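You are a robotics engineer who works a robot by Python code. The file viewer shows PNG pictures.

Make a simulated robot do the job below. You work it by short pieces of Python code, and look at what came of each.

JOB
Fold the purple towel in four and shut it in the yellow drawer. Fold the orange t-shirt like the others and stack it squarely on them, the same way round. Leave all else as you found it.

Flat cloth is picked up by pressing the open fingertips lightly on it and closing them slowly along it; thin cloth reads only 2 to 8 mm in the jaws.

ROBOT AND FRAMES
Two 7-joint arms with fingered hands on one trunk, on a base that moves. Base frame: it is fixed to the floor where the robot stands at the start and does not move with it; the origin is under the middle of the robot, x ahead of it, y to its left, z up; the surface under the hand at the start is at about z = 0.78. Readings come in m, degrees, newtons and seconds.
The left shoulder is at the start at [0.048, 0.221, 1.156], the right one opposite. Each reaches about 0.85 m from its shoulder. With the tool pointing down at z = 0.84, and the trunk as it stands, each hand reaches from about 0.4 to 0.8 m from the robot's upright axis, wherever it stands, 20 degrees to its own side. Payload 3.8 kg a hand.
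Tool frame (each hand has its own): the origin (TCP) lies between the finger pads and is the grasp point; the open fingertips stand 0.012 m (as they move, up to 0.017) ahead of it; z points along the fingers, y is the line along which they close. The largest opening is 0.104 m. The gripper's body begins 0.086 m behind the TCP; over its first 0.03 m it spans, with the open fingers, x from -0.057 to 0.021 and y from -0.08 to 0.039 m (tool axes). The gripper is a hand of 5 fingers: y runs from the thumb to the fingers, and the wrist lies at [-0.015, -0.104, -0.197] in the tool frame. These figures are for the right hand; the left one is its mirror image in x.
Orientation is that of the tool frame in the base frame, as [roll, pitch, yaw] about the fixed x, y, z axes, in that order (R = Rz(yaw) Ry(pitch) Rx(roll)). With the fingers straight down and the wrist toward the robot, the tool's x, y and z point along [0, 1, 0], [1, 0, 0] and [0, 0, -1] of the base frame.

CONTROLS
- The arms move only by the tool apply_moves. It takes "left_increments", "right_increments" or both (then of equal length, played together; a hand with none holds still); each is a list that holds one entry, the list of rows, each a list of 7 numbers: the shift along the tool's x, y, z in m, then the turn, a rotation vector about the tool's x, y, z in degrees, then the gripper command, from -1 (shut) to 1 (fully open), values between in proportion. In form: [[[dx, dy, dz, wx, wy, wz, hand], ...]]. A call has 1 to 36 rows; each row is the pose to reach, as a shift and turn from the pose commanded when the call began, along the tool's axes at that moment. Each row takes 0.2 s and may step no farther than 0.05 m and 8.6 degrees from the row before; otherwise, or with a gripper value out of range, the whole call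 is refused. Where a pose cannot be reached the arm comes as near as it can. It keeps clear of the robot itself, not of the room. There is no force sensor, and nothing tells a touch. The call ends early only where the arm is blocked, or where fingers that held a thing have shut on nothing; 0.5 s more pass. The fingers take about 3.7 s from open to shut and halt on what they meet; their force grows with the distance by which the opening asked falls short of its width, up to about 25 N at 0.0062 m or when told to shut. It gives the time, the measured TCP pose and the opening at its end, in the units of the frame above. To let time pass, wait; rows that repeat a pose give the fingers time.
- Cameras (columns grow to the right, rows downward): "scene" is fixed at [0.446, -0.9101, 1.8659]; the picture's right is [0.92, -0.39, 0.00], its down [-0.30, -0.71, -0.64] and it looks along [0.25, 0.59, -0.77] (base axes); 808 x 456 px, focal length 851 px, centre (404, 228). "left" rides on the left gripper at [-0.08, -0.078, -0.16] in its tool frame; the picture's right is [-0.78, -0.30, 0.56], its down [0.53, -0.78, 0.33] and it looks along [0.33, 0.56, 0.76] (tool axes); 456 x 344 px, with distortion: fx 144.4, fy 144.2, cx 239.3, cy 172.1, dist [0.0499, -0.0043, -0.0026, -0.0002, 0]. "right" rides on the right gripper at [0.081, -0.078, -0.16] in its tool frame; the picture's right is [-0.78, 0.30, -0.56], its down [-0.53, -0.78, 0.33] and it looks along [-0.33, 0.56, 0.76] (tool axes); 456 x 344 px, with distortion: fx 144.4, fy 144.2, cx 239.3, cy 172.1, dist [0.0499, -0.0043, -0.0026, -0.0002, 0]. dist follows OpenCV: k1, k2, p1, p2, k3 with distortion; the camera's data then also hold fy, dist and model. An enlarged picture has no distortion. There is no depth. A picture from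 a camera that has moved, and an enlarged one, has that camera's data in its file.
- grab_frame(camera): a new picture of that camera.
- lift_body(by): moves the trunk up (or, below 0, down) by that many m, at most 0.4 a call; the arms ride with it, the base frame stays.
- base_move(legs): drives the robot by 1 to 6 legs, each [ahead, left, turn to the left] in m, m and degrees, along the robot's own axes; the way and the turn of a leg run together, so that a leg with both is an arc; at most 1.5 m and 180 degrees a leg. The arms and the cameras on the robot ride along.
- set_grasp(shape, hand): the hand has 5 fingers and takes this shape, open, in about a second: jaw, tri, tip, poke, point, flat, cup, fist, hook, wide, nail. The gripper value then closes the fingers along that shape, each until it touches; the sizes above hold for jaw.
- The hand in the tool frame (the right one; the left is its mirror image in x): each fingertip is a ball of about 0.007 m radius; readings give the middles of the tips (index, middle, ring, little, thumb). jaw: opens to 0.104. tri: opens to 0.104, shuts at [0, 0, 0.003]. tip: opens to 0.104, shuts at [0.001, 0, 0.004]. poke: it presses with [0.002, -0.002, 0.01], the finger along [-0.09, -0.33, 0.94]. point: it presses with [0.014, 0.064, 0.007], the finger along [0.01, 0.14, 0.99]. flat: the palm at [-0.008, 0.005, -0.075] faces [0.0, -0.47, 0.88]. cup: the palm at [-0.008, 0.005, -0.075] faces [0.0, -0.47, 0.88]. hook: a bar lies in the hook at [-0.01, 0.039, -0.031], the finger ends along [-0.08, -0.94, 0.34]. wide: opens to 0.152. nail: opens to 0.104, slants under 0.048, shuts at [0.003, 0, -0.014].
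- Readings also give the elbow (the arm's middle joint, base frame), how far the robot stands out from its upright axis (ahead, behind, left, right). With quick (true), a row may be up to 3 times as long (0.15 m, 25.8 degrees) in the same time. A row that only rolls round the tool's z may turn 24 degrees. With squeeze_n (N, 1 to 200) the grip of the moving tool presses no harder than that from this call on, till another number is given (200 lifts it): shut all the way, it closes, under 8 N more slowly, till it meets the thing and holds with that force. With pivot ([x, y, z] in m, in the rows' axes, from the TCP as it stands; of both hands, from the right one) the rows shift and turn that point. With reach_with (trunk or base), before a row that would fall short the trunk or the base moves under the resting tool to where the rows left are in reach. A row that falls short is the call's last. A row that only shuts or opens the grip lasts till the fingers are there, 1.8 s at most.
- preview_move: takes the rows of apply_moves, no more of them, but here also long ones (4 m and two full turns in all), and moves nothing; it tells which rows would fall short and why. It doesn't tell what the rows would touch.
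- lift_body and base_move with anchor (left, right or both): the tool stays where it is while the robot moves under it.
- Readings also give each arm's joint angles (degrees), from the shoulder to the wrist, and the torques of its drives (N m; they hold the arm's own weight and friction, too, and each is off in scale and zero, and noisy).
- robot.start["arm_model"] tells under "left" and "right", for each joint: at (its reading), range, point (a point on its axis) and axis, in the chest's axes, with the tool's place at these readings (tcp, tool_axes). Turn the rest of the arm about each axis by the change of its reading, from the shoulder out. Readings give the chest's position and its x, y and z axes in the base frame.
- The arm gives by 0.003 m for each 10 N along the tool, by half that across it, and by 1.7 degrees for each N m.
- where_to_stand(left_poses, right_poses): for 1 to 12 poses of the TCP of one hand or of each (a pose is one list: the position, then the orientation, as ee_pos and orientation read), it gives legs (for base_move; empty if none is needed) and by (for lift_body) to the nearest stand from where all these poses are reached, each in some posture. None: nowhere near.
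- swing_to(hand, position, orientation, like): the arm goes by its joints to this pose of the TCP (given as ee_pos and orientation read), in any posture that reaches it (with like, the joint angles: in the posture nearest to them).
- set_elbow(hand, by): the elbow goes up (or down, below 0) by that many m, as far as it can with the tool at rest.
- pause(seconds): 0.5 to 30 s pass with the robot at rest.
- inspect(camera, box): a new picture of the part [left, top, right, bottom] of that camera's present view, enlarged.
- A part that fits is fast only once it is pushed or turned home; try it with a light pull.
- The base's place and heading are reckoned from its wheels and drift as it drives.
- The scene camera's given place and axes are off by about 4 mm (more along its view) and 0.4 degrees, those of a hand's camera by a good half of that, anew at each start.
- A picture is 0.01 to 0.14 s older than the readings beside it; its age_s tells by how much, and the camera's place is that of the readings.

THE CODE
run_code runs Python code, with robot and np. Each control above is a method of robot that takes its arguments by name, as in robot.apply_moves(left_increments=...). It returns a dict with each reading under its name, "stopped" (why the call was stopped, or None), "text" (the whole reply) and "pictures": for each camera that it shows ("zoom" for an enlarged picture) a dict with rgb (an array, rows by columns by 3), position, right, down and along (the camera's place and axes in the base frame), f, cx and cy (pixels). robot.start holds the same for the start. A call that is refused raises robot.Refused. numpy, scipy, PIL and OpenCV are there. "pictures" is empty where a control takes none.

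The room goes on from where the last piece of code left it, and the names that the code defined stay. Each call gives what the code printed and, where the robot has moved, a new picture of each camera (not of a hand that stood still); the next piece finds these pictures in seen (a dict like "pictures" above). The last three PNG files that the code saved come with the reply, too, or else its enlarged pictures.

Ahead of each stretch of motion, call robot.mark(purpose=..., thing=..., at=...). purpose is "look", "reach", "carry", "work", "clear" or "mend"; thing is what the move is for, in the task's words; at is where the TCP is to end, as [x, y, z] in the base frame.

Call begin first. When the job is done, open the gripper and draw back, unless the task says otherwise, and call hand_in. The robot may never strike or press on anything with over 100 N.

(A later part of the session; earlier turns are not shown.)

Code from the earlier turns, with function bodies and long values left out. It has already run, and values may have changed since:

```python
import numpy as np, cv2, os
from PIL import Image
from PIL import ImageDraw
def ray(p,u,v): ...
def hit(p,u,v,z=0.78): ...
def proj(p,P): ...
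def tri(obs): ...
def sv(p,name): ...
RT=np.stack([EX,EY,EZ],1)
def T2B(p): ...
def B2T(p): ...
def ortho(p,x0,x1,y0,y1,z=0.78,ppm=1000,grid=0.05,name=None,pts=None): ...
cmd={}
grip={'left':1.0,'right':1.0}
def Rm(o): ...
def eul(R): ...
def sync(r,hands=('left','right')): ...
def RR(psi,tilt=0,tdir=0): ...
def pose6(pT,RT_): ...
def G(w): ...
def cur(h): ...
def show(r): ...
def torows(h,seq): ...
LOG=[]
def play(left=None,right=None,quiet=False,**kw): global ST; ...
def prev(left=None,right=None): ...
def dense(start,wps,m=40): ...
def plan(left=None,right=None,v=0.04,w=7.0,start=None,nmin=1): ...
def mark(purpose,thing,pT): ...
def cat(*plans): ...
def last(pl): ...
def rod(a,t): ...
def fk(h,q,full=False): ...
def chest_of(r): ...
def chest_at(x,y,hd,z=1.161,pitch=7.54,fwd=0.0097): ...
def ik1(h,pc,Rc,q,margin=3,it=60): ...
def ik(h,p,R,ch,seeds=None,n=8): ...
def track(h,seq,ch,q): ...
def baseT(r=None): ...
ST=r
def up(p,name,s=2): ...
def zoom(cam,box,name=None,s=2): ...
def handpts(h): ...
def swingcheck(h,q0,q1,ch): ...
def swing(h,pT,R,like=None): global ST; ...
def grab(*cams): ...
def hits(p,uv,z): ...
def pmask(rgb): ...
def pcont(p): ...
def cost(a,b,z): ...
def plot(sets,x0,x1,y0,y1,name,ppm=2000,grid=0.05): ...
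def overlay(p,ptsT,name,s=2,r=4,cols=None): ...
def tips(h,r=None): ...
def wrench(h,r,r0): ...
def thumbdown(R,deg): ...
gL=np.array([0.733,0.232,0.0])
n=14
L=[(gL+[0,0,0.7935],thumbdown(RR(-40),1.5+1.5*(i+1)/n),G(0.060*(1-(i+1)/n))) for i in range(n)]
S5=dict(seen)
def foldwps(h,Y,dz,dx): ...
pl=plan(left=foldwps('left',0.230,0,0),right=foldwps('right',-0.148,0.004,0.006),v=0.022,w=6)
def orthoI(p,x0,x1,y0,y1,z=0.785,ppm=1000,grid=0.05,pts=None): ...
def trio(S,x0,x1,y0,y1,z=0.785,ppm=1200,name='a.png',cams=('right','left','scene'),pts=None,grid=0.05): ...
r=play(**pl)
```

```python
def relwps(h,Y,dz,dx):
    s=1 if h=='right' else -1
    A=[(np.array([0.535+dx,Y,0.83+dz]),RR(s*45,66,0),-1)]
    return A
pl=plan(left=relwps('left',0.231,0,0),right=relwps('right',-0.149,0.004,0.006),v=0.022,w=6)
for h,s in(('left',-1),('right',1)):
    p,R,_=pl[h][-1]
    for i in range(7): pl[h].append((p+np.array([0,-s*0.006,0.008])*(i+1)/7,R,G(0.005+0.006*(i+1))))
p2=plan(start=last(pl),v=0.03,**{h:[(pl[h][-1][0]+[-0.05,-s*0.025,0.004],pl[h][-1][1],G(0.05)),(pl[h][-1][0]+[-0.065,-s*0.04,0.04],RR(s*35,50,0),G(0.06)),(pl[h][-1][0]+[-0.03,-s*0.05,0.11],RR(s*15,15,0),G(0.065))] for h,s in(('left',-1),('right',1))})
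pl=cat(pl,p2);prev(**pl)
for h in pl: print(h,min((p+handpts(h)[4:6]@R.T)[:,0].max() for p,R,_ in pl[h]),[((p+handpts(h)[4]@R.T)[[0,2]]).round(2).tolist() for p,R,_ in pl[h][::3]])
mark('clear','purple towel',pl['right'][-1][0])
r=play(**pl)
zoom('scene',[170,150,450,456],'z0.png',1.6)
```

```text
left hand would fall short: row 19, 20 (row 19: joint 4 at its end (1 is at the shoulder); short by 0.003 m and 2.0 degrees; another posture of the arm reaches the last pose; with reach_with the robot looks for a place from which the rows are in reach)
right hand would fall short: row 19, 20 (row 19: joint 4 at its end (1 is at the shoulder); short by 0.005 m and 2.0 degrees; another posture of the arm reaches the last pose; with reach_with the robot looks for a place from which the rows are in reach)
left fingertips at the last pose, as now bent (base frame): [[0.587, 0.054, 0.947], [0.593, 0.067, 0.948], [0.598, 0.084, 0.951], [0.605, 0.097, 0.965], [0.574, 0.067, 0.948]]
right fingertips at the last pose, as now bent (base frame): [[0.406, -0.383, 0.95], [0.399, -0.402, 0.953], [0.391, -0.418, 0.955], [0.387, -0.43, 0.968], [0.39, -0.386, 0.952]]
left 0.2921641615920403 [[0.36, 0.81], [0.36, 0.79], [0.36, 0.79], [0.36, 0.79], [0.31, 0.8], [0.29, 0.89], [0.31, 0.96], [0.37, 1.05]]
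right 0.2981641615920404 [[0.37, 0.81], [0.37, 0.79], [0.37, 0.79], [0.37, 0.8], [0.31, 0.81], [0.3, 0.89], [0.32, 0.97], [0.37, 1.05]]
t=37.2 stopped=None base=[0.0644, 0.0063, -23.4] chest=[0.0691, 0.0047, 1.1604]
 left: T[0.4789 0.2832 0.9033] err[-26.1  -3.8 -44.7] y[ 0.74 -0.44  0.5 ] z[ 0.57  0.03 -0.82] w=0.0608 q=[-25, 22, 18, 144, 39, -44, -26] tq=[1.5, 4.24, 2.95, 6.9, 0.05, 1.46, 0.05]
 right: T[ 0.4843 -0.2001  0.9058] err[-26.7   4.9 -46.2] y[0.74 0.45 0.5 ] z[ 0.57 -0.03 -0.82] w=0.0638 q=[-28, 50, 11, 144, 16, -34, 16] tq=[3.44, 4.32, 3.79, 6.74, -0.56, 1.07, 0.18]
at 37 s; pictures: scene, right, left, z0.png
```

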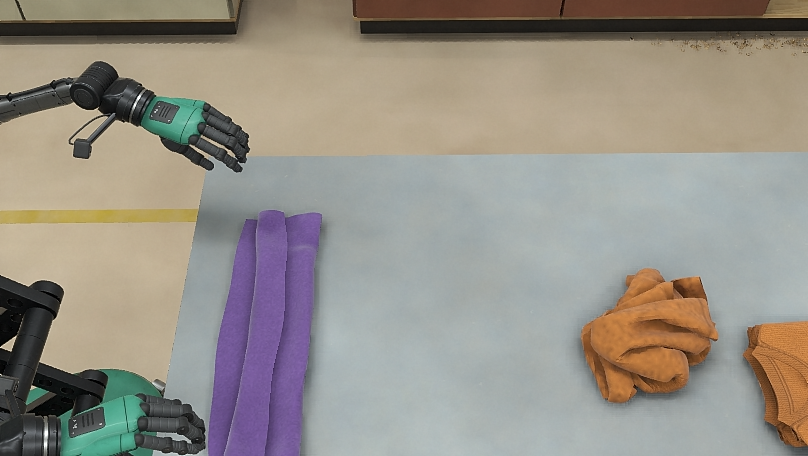

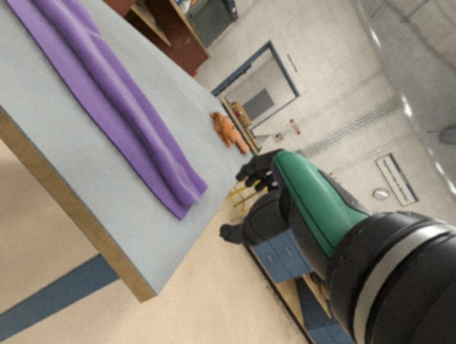

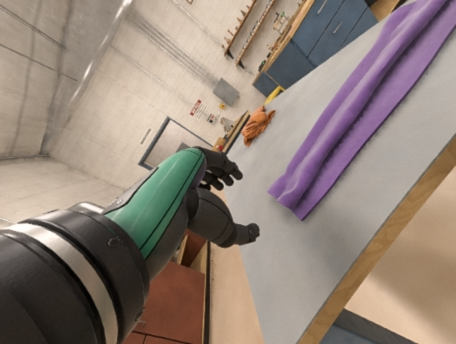

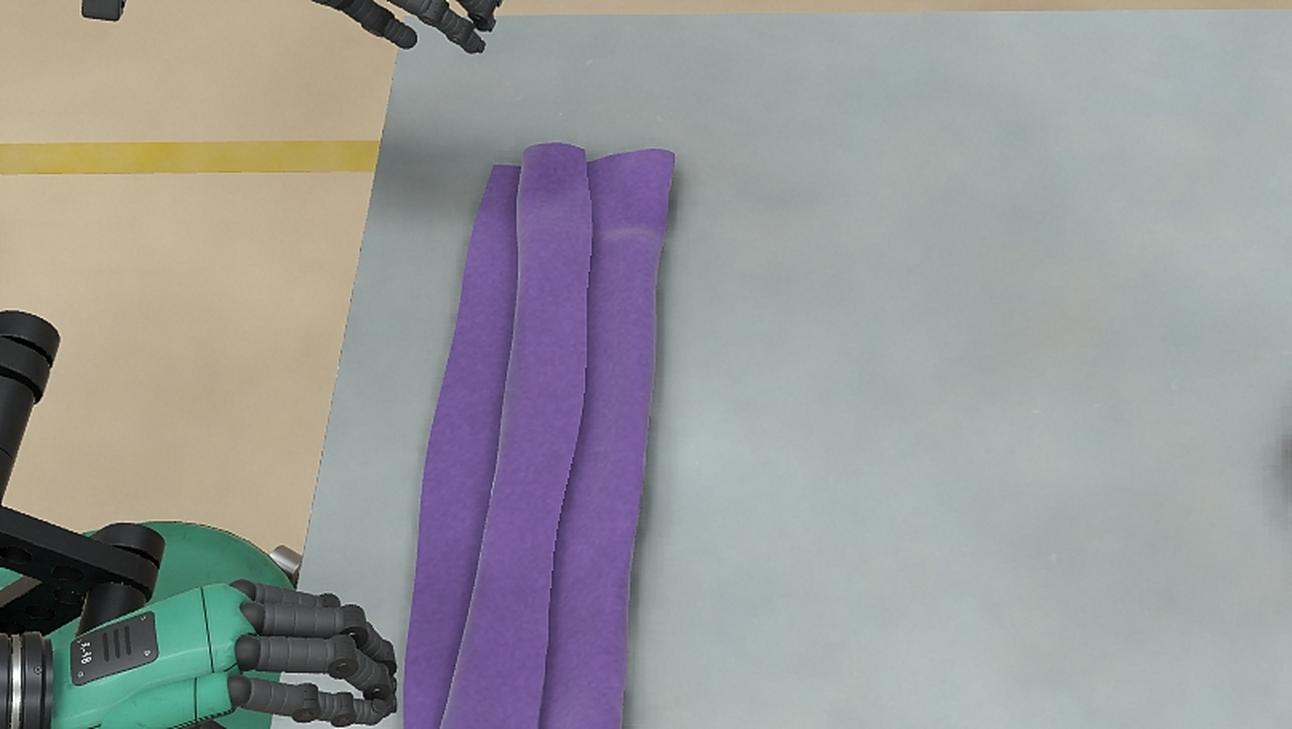

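```python
print(r['text'][:400])
sync(ST)
for h in grip: grip[h]=G(ST[h+'_gripper_width'])
def play(left=None,right=None,quiet=False,**kw):
    """left/right: lists of (posT,RT,grip), one per row"""
    global ST
    seqs={h:list(s) for h,s in(('left',left),('right',right)) if s}
    n=max(len(s) for s in seqs.values())
    for s in seqs.values(): s+= [s[-1]]*(n-len(s))
    for i in range(0,n,36):
        a={h+'_increments':[torows(h,s[i:i+36])] for h,s in seqs.items()}
        r=robot.apply_moves(**a,**kw);ST=r;LOG.append({k:v for k,v in r.items() if k!='pictures'})
        for h,s in seqs.items():
            p,R,g=s[i:i+36][-1];cmd[h]=(T2B(p),RT@R);grip[h]=g
        far=[h for h in seqs if np.linalg.norm(np.array(r[h+'_ee_pos'])-cmd[h][0])>0.015]
        if r['stopped'] or far or not r['text'].startswith('t:'):
            print('NOTE',r['stopped'],far,r['text'].split('left_ee_pos')[0][:600]);show(r)
            if r['stopped'] or far:
                sync(r,seqs.keys());raise RuntimeError('move ended short')
    if not quiet: show(r)
    return r
def prev(left=None,right=None,must=True):
    seqs={h:list(s) for h,s in(('left',left),('right',right)) if s}
    n=max(len(s) for s in seqs.values())
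    for s in seqs.values(): s+= [s[-1]]*(n-len(s))
    idx=np.unique(np.round(np.linspace(0,n-1,min(n,36))).astype(int))
    r=robot.preview_move(**{h+'_increments':[torows(h,[s[i] for i in idx])] for h,s in seqs.items()})
    t='\n'.join(l for l in r['text'].split('\n') if 'fingertips' not in l);print(f'[{n} rows]',t[:900])
    ok='every row is in reach' in t
    if must and not ok: raise RuntimeError('not in reach')
    return ok
def go(pl,**kw):
    prev(**pl);return play(**pl,**kw)
S6=dict(seen)
zr=zoom('right',[130,130,230,230],'z1.png');zl=zoom('left',[250,135,350,235],'z2.png')
trio(S6,0.44,0.70,-0.24,0.32,z=0.795,ppm=1500)
```

```text
t: 37.2
left_ee_pos: [0.5516, 0.0723, 0.9033]
left_orientation: [148.7, -15.8, 45.4]
left_gripper_width: 0.0608
left_shape: jaw
left_fingertips: [[-0.006, 0.0377, 0.0049], [0.0108, 0.0386, 0.004], [0.0284, 0.0381, 0.0009], [0.0428, 0.041, -0.0122], [-0.0002, -0.0393, 0.0029]]
left_joint angles: [-25.1, 21.8, 17.8, 143.9, 39.0, -43.9, -25.7]
left_joint torques: [1.5, 4.24, 2.95, 6.9, 0.05, 1.46, 0.
at 37 s; pictures: z1.png, z2.png, a.png
```

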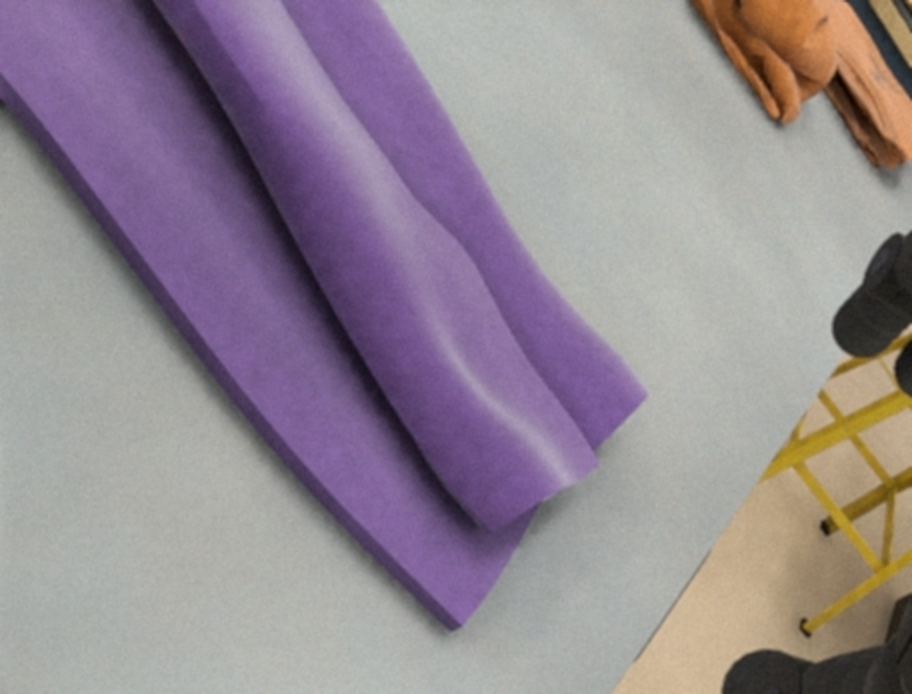

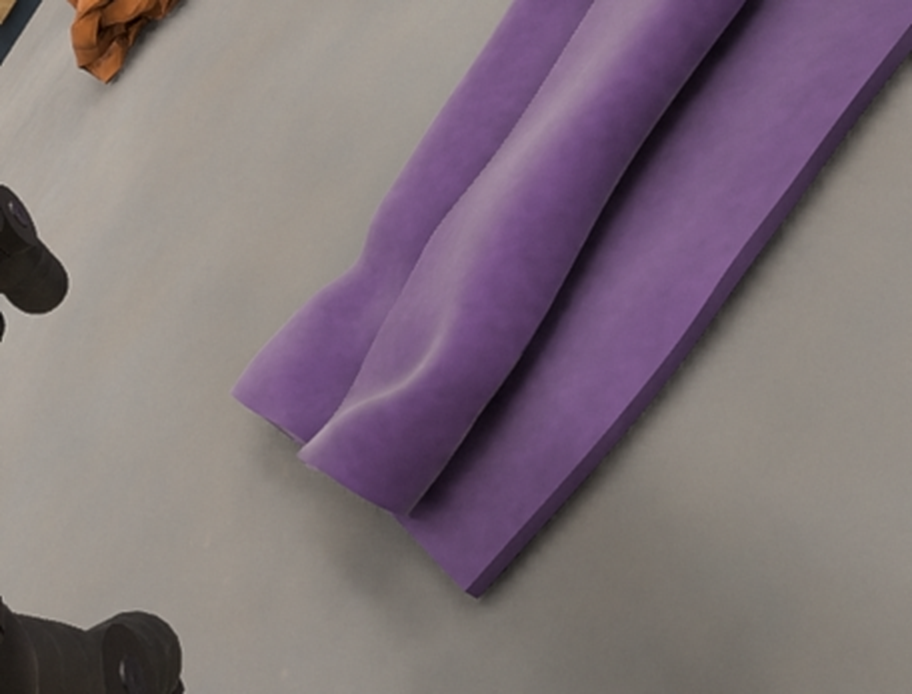

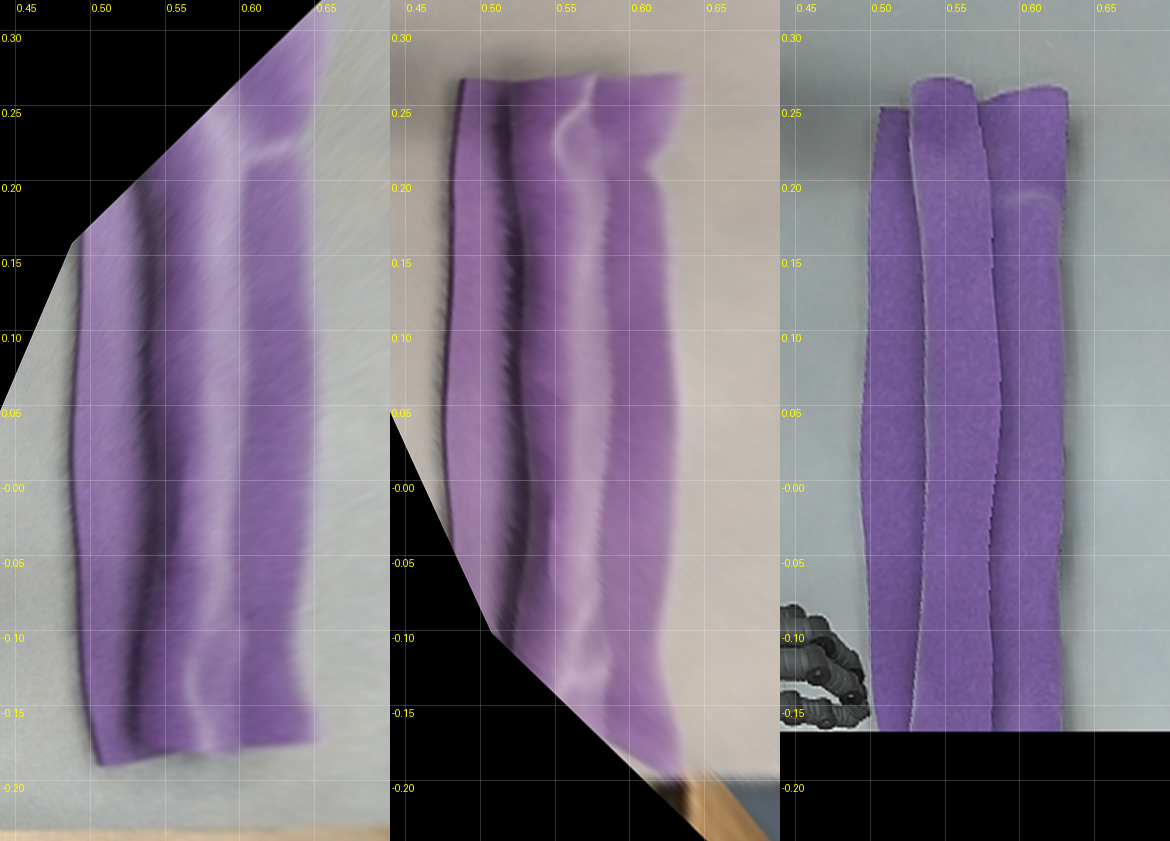

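```python
Rt=RR(0,16,0)
mark('mend','purple towel',[0.515,-0.085,0.83])
pl=plan(left=[(np.array([0.505,0.23,0.885]),RR(-12,24,0),G(0.02)),(np.array([0.508,0.165,0.83]),Rt,G(0.0))],right=[(np.array([0.51,-0.15,0.885]),RR(12,24,0),G(0.02)),(np.array([0.515,-0.085,0.83]),Rt,G(0.0))],nmin=10)
r=go(pl);print(r['left_fingertips'],r['right_fingertips'])
S7=grab()
trio(S7,0.44,0.70,-0.24,0.32,z=0.787,ppm=1500,pts=np.r_[tips('left')[[0,1,4]],tips('right')[[0,1,4]]])
```

```text
[10 rows] every row is in reach
t=39.7 stopped=None base=[0.0644, 0.0063, -23.4] chest=[0.0686, 0.0048, 1.1607]
 left: T[0.508  0.1638 0.8303] err[-0.  -1.2  0.3] y[ 0.96 -0.    0.27] z[ 0.27 -0.   -0.96] w=0.0 q=[-3, 13, -19, 132, -12, -69, 25] tq=[5.71, -0.63, 1.0, 7.02, -0.47, 1.05, 0.05]
 right: T[ 0.5148 -0.0839  0.83  ] err[-0.2  1.1 -0. ] y[0.96 0.01 0.28] z[ 0.28  0.   -0.96] w=0.0 q=[3, 19, -26, 129, -12, -71, 34] tq=[5.22, 0.94, 1.78, 9.1, -0.57, 0.84, 0.17]
[[-0.006, 0.0057, 0.0035], [0.0108, 0.0032, 0.0045], [0.0283, 0.0033, 0.0002], [0.042, 0.006, -0.0115], [0.0, -0.0052, 0.0027]] [[0.0065, 0.0064, 0.0033], [-0.0115, 0.0042, 0.0026], [-0.0282, 0.0035, 0.001], [-0.0436, 0.006, -0.0114], [-0.0002, -0.0016, 0.0023]]
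at 40 s; pictures: scene, right, left, a.png
```

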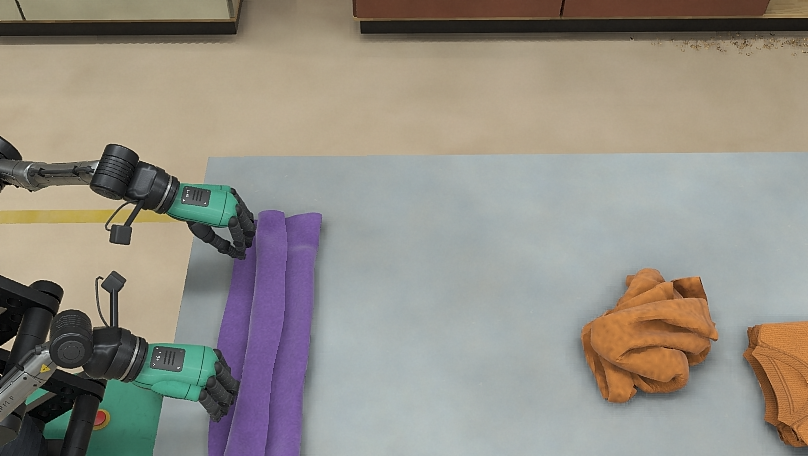

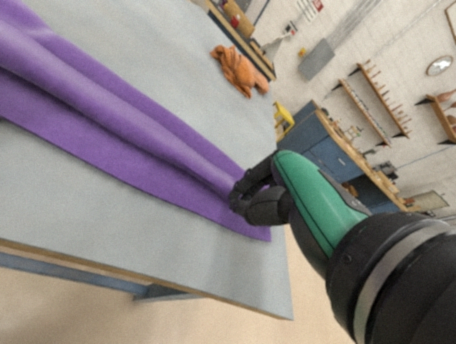

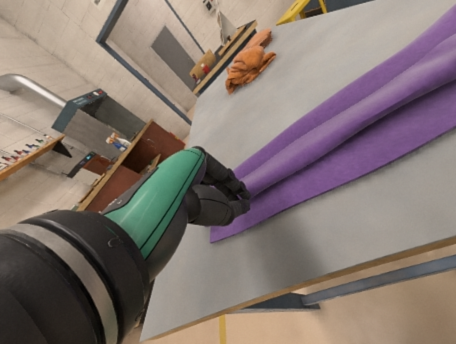

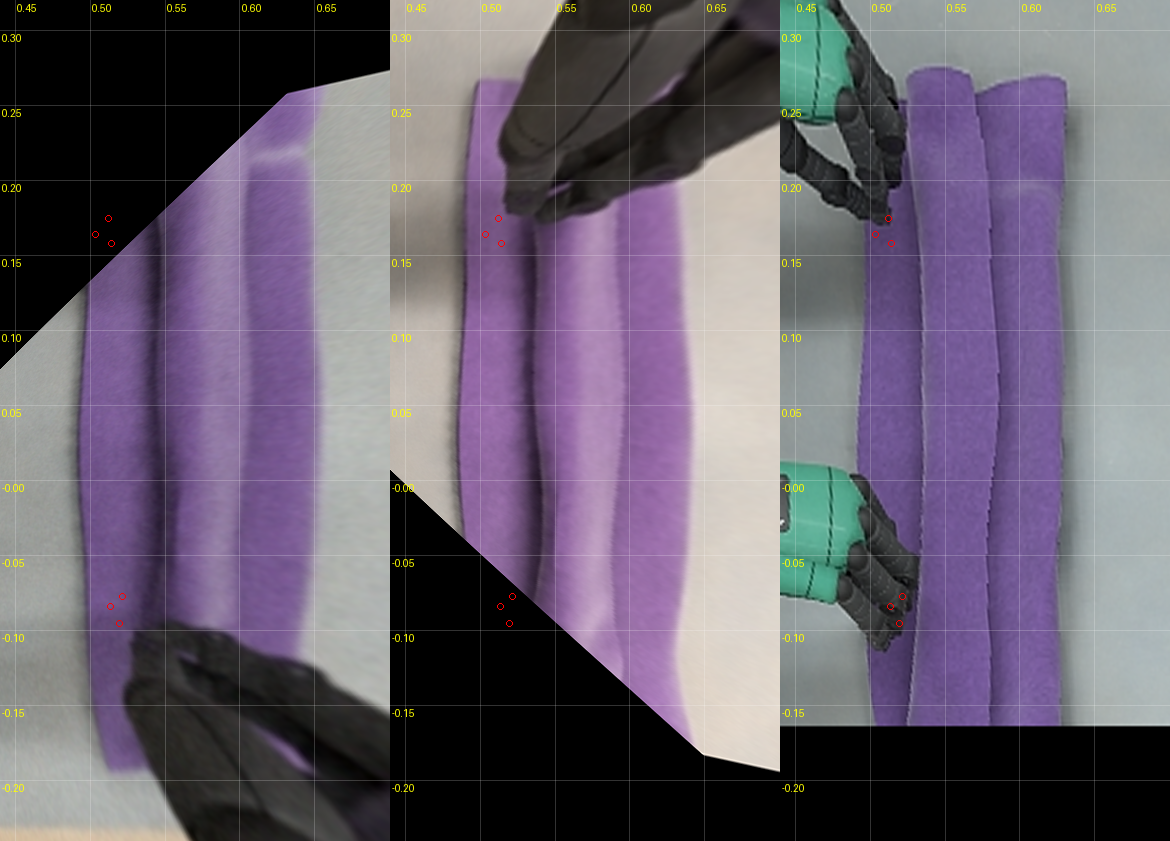

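```python
r0=ST
def thumbpose(T,w,tilt):
    R=RR(0,tilt,0);return (np.array(T)+R@np.array([0,(w+0.015)/2,-0.003]),R,G(w))
TL=np.array([0.503,0.165,0.7915]);TR=np.array([0.511,-0.085,0.7935])
mark('mend','purple towel',TR)
r=play(**plan(left=[thumbpose(TL,0.003,16)],right=[thumbpose(TR,0.003,16)],v=0.012))
print(wrench('left',r,r0),wrench('right',r,r0),tips('left')[[0,1,4]].round(4),tips('right')[[0,1,4]].round(4))
zr=zoom('right',[185,145,285,245],'z1.png');zl=zoom('left',[195,145,295,245],'z2.png')
```

```text
t=41.0 stopped=None base=[0.0644, 0.0063, -23.4] chest=[0.0681, 0.0048, 1.1611]
 left: T[0.5102 0.1641 0.7982] err[-0.7 -0.9  1.3] y[0.96 0.   0.28] z[ 0.28  0.   -0.96] w=0.0038 q=[-5, 13, -19, 127, -14, -63, 27] tq=[4.24, 0.33, 1.04, 7.03, -0.44, 0.74, 0.05]
 right: T[ 0.5188 -0.0844  0.8017] err[-0.1  0.6  2.8] y[0.96 0.01 0.28] z[ 0.28  0.   -0.96] w=0.0023 q=[2, 19, -26, 125, -14, -65, 35] tq=[3.74, 1.15, 0.65, 6.24, -0.13, 0.19, 0.16]
[ 2.4 -0.7 -0.2] [-1.5 -0.7  6.5] [[0.519  0.1588 0.7968]
 [0.5192 0.1756 0.7972]
 [0.5017 0.1649 0.7945]] [[ 0.5287 -0.0782  0.8008]
 [ 0.5287 -0.0956  0.8005]
 [ 0.5127 -0.0854  0.7981]]
at 41 s; pictures: scene, right, left, z1.png, z2.png
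```

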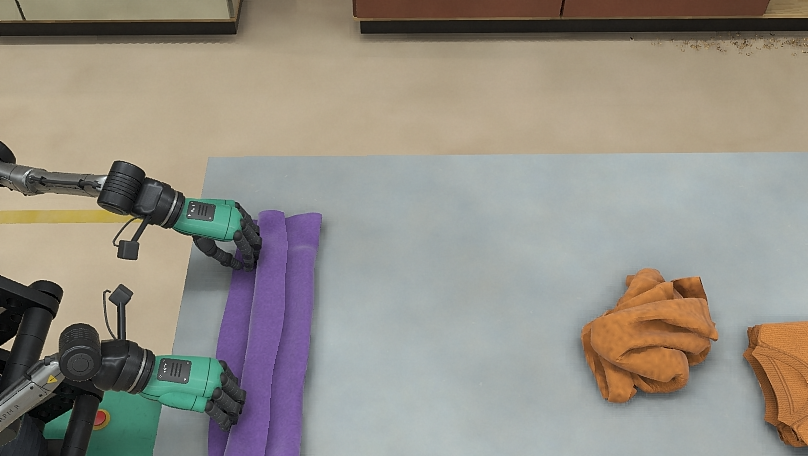

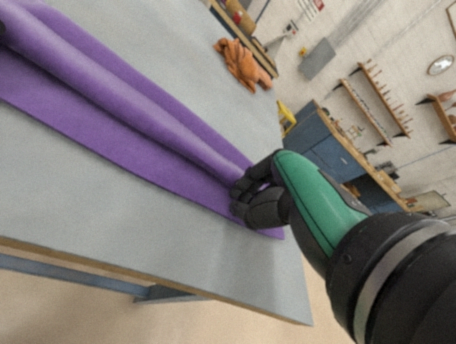

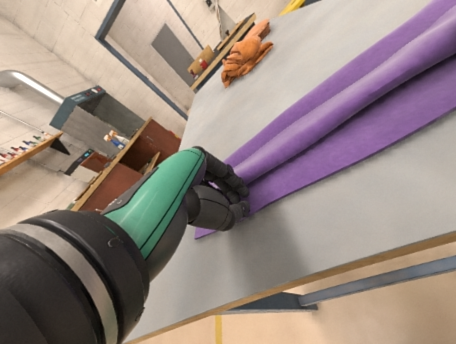

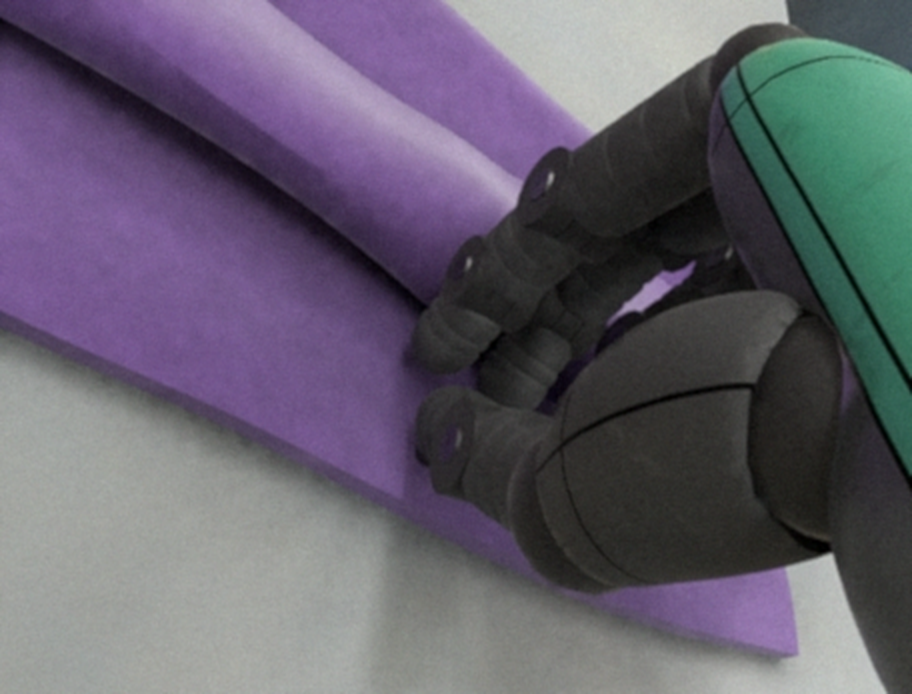

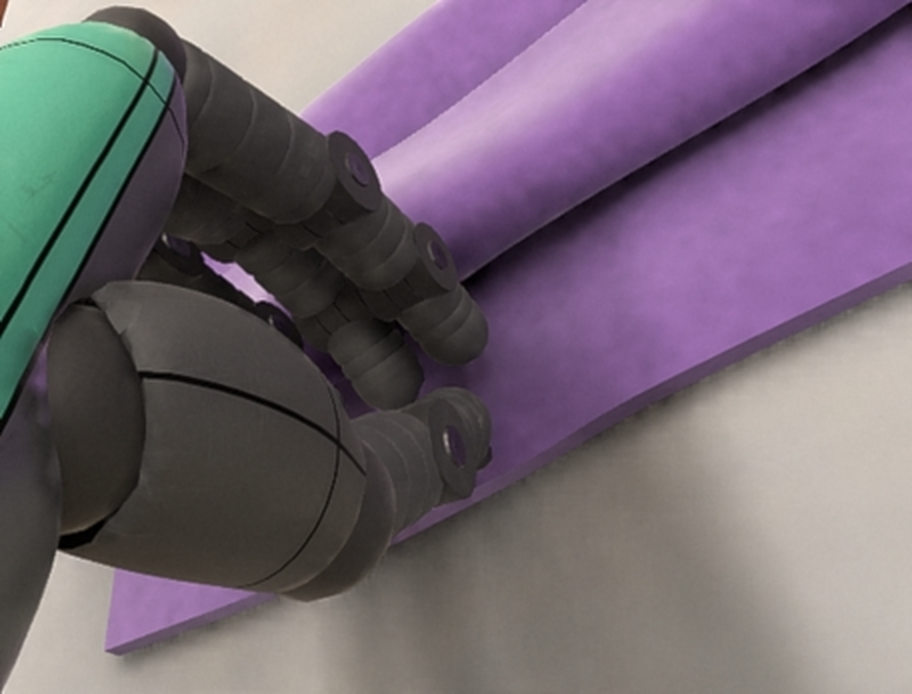

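```python
TL[2]=0.790;TR[2]=0.794
n=9;L=[];Rr=[]
for i in range(1,n+1):
    wl=0.003+0.033*i/n;wr=0.003+0.029*i/n
    L.append(thumbpose(TL,wl,np.rad2deg(np.arcsin(0.0055/(wl+0.015)))));Rr.append(thumbpose(TR,wr,np.rad2deg(np.arcsin(0.0055/(wr+0.015)))))
r=go(dict(left=L,right=Rr))
print(wrench('left',r,r0),wrench('right',r,r0),tips('left')[[0,1,4]].round(4),tips('right')[[0,1,4]].round(4))
S8=grab()
trio(S8,0.44,0.70,-0.24,0.32,z=0.795,ppm=1500)
```

```text
[9 rows] every row is in reach
t=43.3 stopped=None base=[0.0644, 0.0063, -23.4] chest=[0.0682, 0.0047, 1.1607]
 left: T[0.5278 0.1641 0.7985] err[-0.3 -0.9  2.8] y[0.99 0.   0.11] z[ 0.11 -0.   -0.99] w=0.0384 q=[6, 13, -19, 122, -5, -76, 25] tq=[5.39, -0.08, 1.21, 5.35, -0.37, 0.29, 0.01]
 right: T[ 0.5348 -0.0845  0.8026] err[0.8 0.5 2.9] y[0.99 0.   0.12] z[ 0.12  0.   -0.99] w=0.0346 q=[11, 16, -25, 120, -5, -77, 30] tq=[4.83, 0.74, 0.86, 5.8, -0.24, -0.17, 0.12]
[ 1.4 -1.   2.9] [0.3 0.3 6.4] [[0.5515 0.1583 0.7967]
 [0.5521 0.1754 0.7974]
 [0.4989 0.1643 0.7925]] [[ 0.5584 -0.0781  0.8006]
 [ 0.5583 -0.0954  0.8014]
 [ 0.5072 -0.0841  0.7965]]
at 44 s; pictures: scene, right, left, a.png
```

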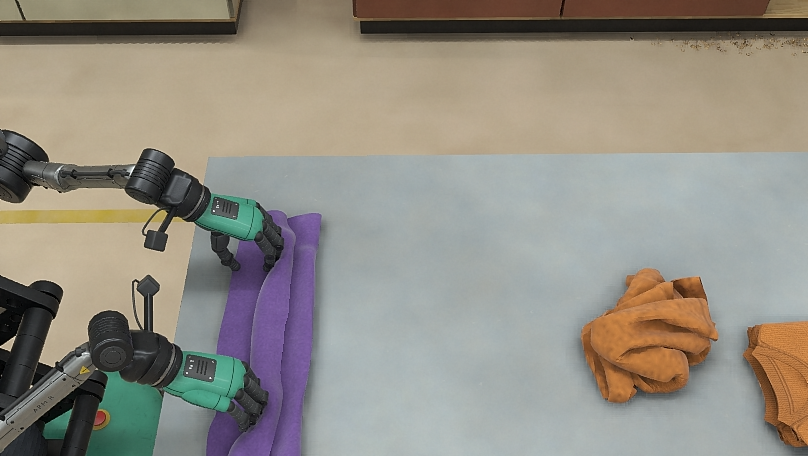

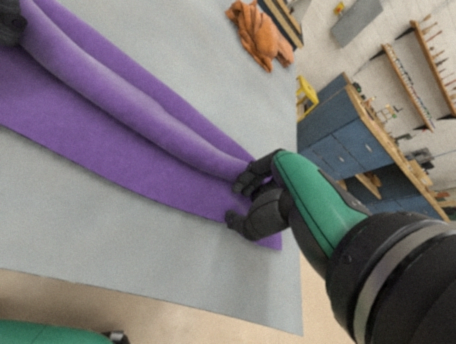

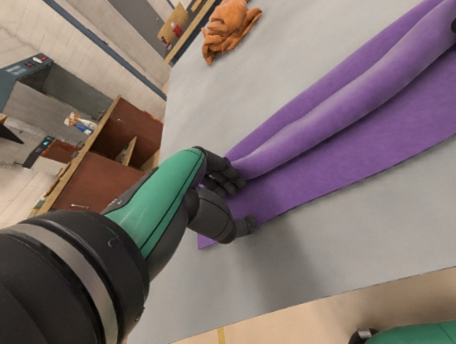

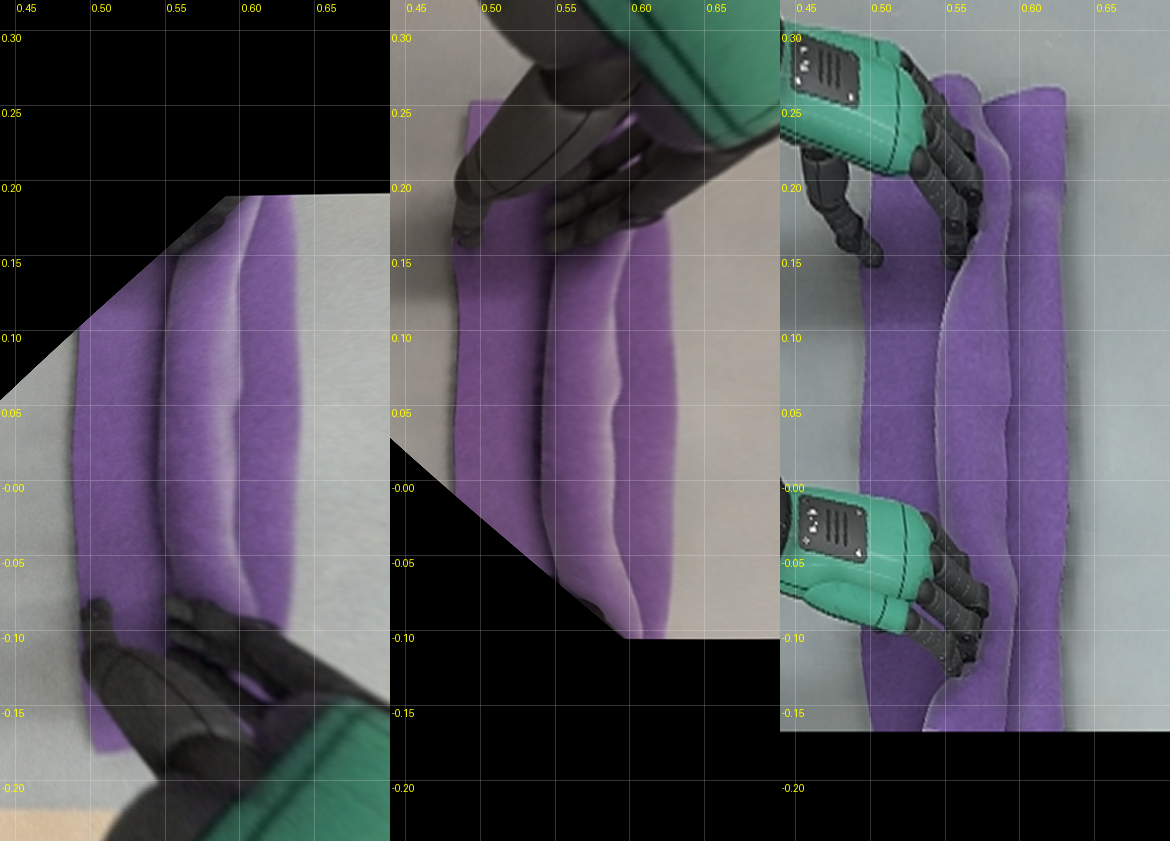

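```python
pL,RLc=cur('left');pR,RRc=cur('right')
TL=np.array([0.503,0.212,0.825]);TR=np.array([0.511,-0.130,0.829])
mark('mend','purple towel',TR+[0.05,0,0])
a=thumbpose(TL,0.088,4);b=thumbpose(TR,0.088,4)
pl=plan(left=[(pL+[-0.006,0,0.03],RLc,G(0.04)),a],right=[(pR+[-0.006,0,0.03],RRc,G(0.04)),b],nmin=10)
r=go(pl)
S9=grab()
trio(S9,0.44,0.70,-0.24,0.32,z=0.797,ppm=1500,pts=np.r_[tips('left')[[0,1,4]],tips('right')[[0,1,4]]])
```

```text
[10 rows] every row is in reach
t=46.4 stopped=None base=[0.0644, 0.0063, -23.4] chest=[0.0686, 0.0046, 1.1613]
 left: T[0.5536 0.2113 0.8319] err[-0.5 -0.7  0.3] y[ 1.   -0.    0.07] z[ 0.07 -0.01 -1.  ] w=0.0874 q=[12, 15, -12, 120, 5, -82, 18] tq=[8.7, 1.68, 2.12, 6.78, -0.51, 1.09, 0.13]
 right: T[ 0.5628 -0.1297  0.8362] err[0.6 0.3 0.6] y[1.   0.   0.07] z[ 0.07  0.   -1.  ] w=0.0882 q=[18, 18, -18, 118, 6, -83, 24] tq=[7.78, 1.9, 2.02, 8.26, -0.58, 0.85, 0.24]
at 46 s; pictures: scene, right, left, a.png
```

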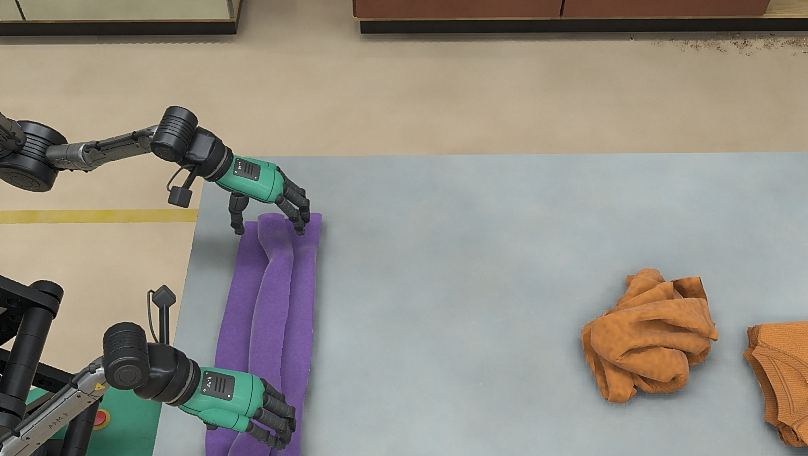

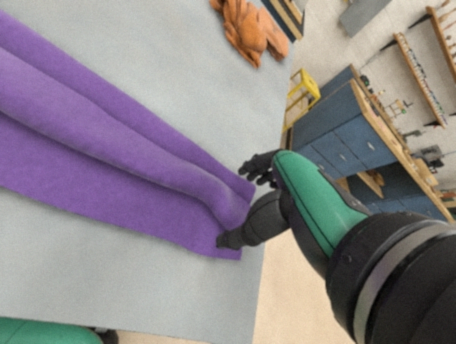

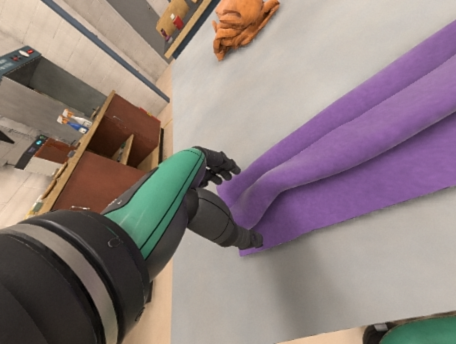

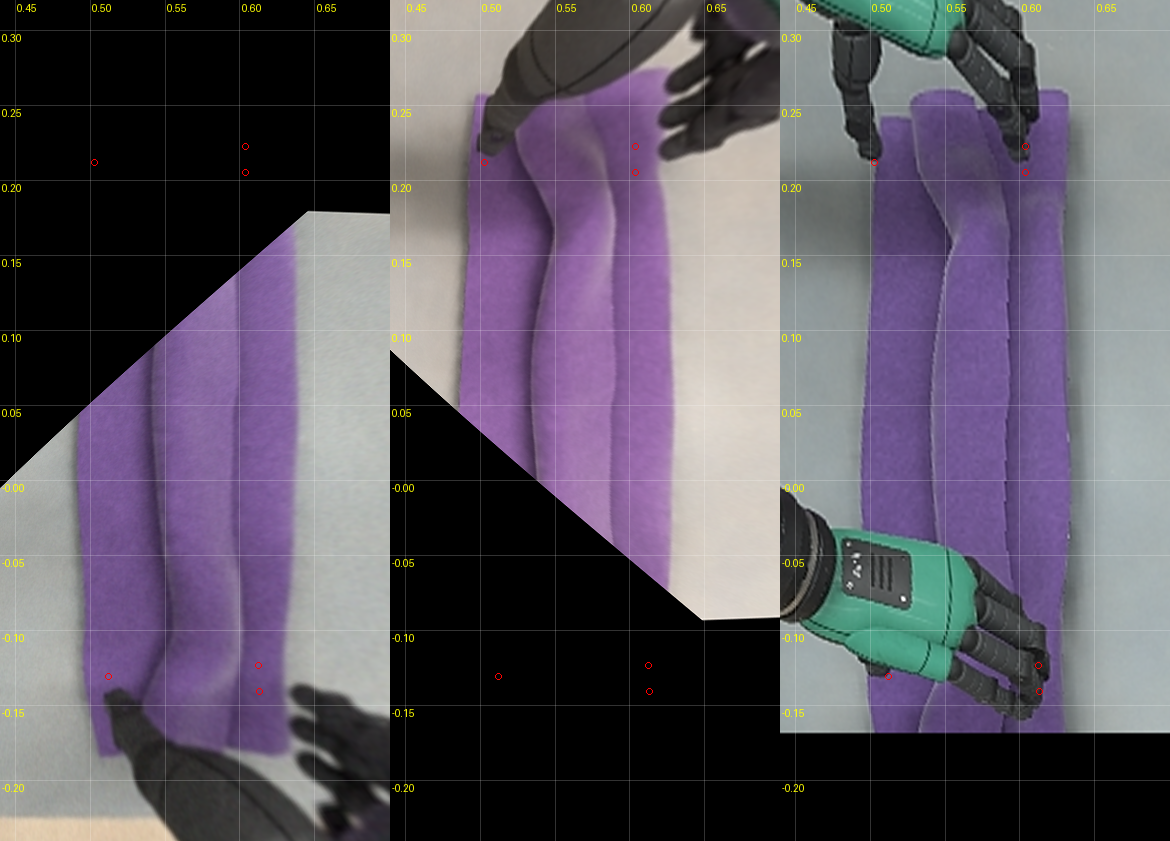

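```python
r0=ST
TL=np.array([0.506,0.212,0.7955]);TR=np.array([0.516,-0.130,0.7995])
def tl(w): return min(10,np.rad2deg(np.arcsin(0.0055/(w+0.015))))
pl=plan(left=[thumbpose(TL,0.076,tl(0.076))],right=[thumbpose(TR,0.079,tl(0.079))],v=0.012)
n=12
for i in range(1,n+1):
    wl=0.076+(0.022-0.076)*i/n;wr=0.079+(0.022-0.079)*i/n
    pl['left'].append(thumbpose(TL,wl,tl(wl)));pl['right'].append(thumbpose(TR,wr,tl(wr)))
r=go(pl)
print(wrench('left',r,r0),wrench('right',r,r0),tips('left')[[0,1,4]].round(4),tips('right')[[0,1,4]].round(4))
zr=zoom('right',[175,135,295,255],'z1.png');zl=zoom('left',[185,135,305,255],'z2.png');zoom('scene',[170,180,400,456],'z0.png',1.6)
```

```text
[16 rows] every row is in reach
t=50.1 stopped=None base=[0.0644, 0.0063, -23.4] chest=[0.0686, 0.0047, 1.1613]
 left: T[0.5239 0.2114 0.8019] err[ 0.  -0.6  0.7] y[0.99 0.   0.15] z[ 0.15 -0.01 -0.99] w=0.0186 q=[0, 17, -11, 125, 1, -71, 20] tq=[6.37, 1.72, 2.08, 6.89, -0.44, 1.07, 0.08]
 right: T[ 0.535  -0.1296  0.8058] err[1.1 0.4 0.6] y[0.99 0.   0.16] z[ 0.16  0.   -0.99] w=0.0198 q=[6, 20, -18, 123, 0, -72, 27] tq=[6.13, 2.32, 1.94, 8.17, -0.51, 0.66, 0.19]
[0.7 0.2 0.5] [1.1 0.2 0.6] [[0.5388 0.2059 0.8012]
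 [0.5387 0.2221 0.8031]
 [0.5209 0.2094 0.8032]] [[ 0.5494 -0.1246  0.8054]
 [ 0.5489 -0.1409  0.8065]
 [ 0.5284 -0.1288  0.8065]]
at 51 s; pictures: scene, right, left, z1.png, z2.png, z0.png
```

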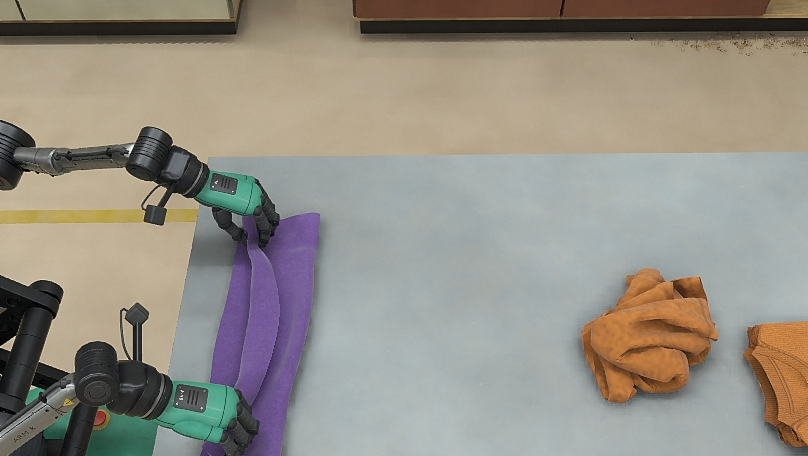

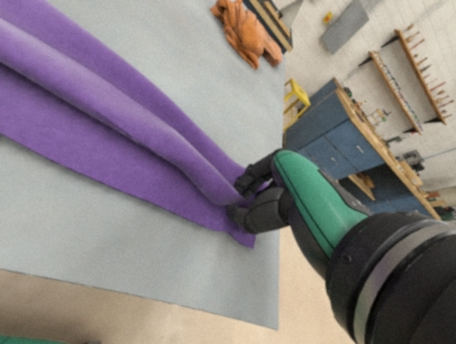

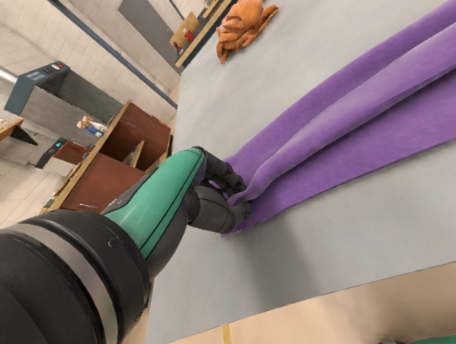

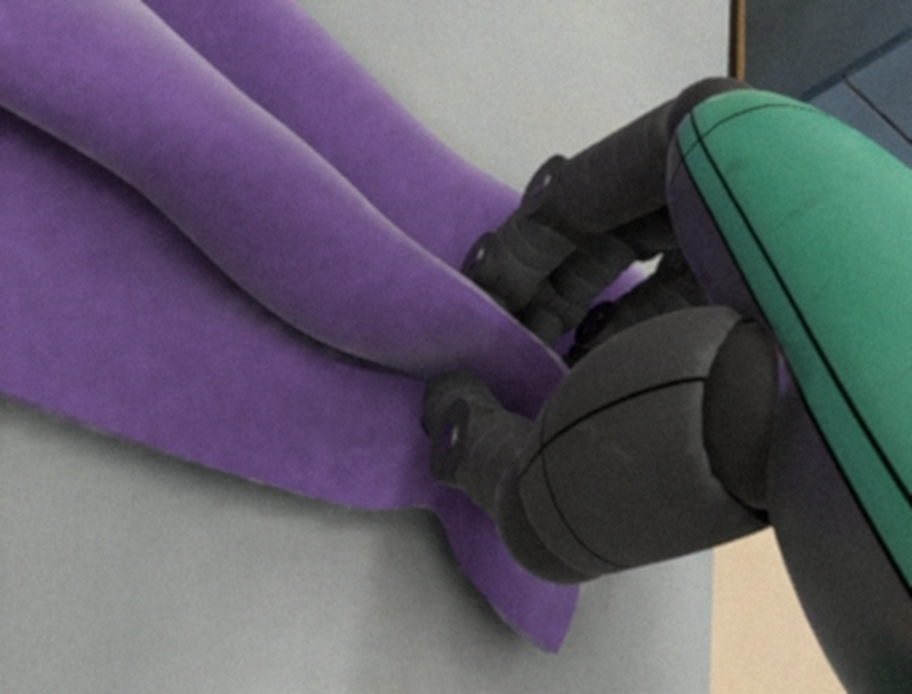

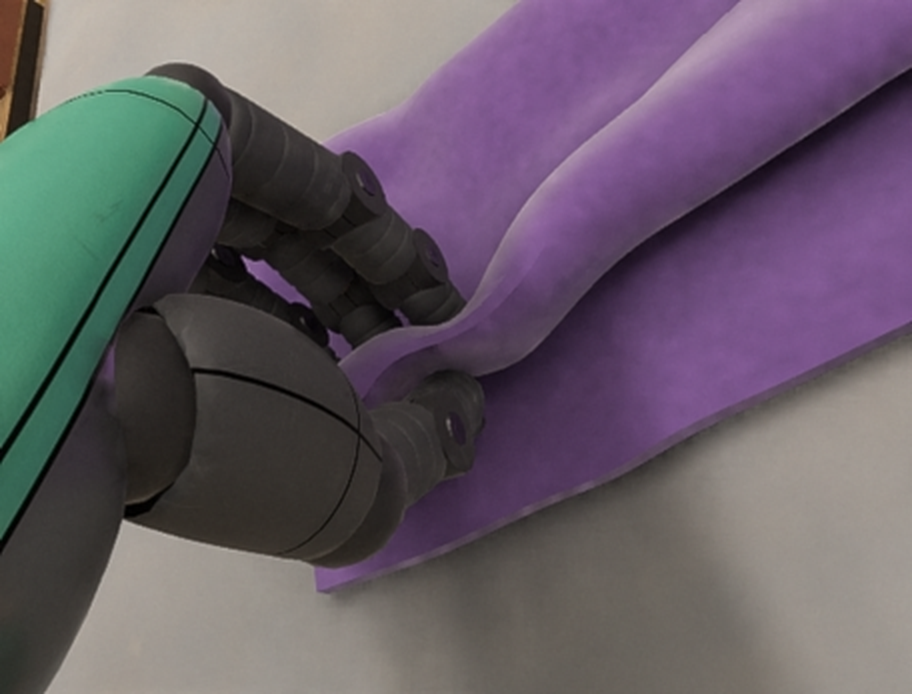

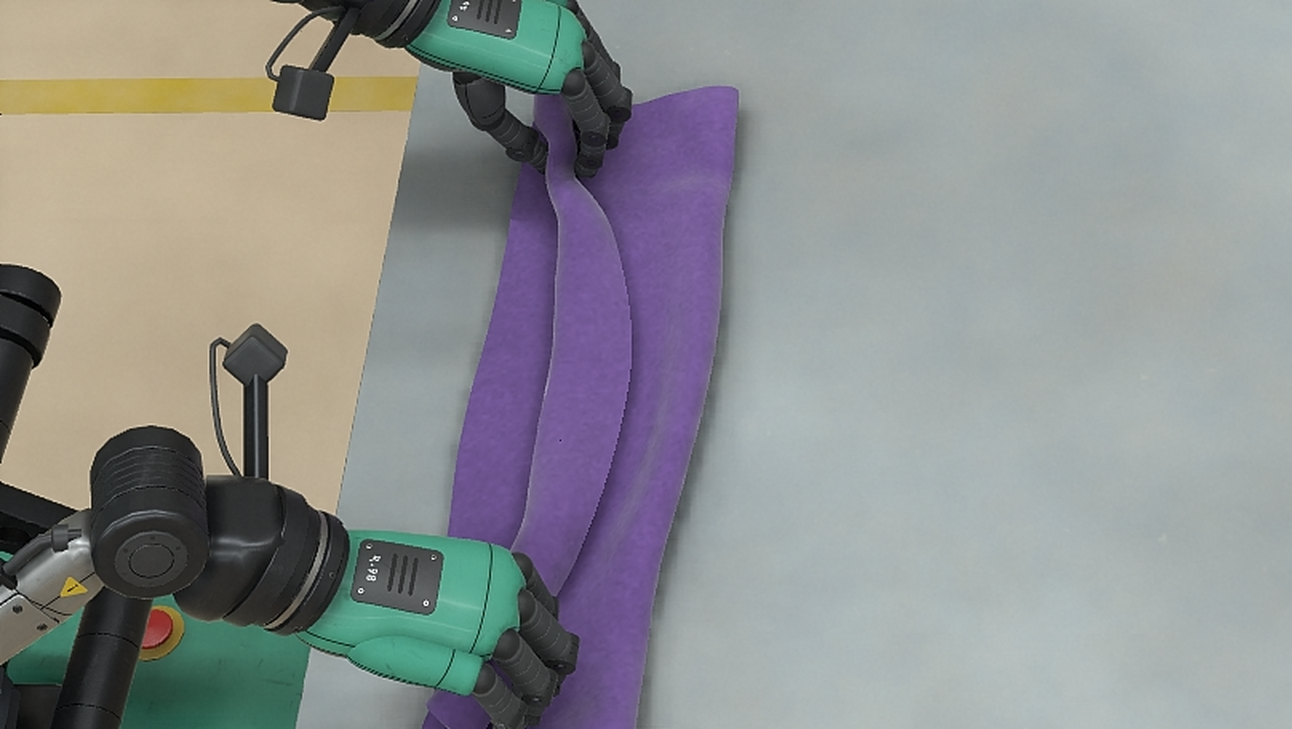

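```python
pL,RLc=cur('left');pR,RRc=cur('right')
pl=dict(left=[(pL+[0,0,0.002],RLc,-1)]*3,right=[(pR+[0,0,0.002],RRc,-1)]*3)
r=play(**pl);print(r['left_fingertips'],r['right_fingertips'])
assert r['left_gripper_width']>0.001 and r['right_gripper_width']>0.001
mark('mend','purple towel',[0.65,-0.132,0.93])
pl=plan(left=[(np.array([0.555,0.213,0.86]),RR(0,8,0),-1),(np.array([0.64,0.214,0.922]),RR(0,5,0),-1)],right=[(np.array([0.565,-0.131,0.864]),RR(0,8,0),-1),(np.array([0.65,-0.132,0.926]),RR(0,5,0),-1)],v=0.025)
r=go(pl)
zr=zoom('right',[100,60,340,300],'z1.png');zl=zoom('left',[140,60,380,300],'z2.png');zoom('scene',[170,140,400,456],'z0.png',1.6)
```

```text
t=52.1 stopped=None base=[0.0644, 0.0063, -23.4] chest=[0.0686, 0.0046, 1.1613]
 left: T[0.5232 0.2113 0.8033] err[-0.6 -0.7  0.1] y[0.99 0.   0.15] z[ 0.15 -0.01 -0.99] w=0.0072 q=[0, 17, -11, 126, 1, -71, 20] tq=[6.42, 1.68, 1.97, 7.0, -0.45, 1.04, 0.08]
 right: T[ 0.5341 -0.1294  0.8074] err[0.2 0.6 0.2] y[0.99 0.   0.15] z[ 0.15  0.   -0.99] w=0.0057 q=[6, 20, -18, 123, 0, -73, 27] tq=[6.08, 1.89, 1.98, 8.4, -0.48, 0.73, 0.23]
[[-0.0053, 0.0111, 0.0025], [0.0111, 0.0091, 0.0031], [0.0265, 0.0068, 0.0002], [0.0429, 0.0092, -0.0126], [0.0003, -0.005, 0.001]] [[0.0072, 0.0087, 0.0037], [-0.0112, 0.0095, 0.0031], [-0.0274, 0.0035, 0.0001], [-0.0432, 0.0056, -0.0117], [0.0015, -0.0088, 0.0004]]
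[9 rows] every row is in reach
t=54.5 stopped=None base=[0.0644, 0.0063, -23.4] chest=[0.0689, 0.0045, 1.161]
 left: T[0.6396 0.2136 0.9221] err[-0.4 -0.4  0.1] y[1.   0.   0.09] z[ 0.09 -0.01 -1.  ] w=0.0046 q=[36, 12, -11, 107, 9, -90, 15] tq=[12.54, 0.66, 2.36, 6.5, -0.42, 1.11, 0.11]
 right: T[ 0.6505 -0.1311  0.9268] err[0.5 0.9 0.8] y[1.   0.   0.09] z[ 0.09  0.   -1.  ] w=0.0 q=[40, 13, -17, 103, 10, -89, 19] tq=[10.72, 0.94, 2.29, 7.88, -0.49, 0.87, 0.21]
at 55 s; pictures: scene, right, left, z1.png, z2.png, z0.png
```

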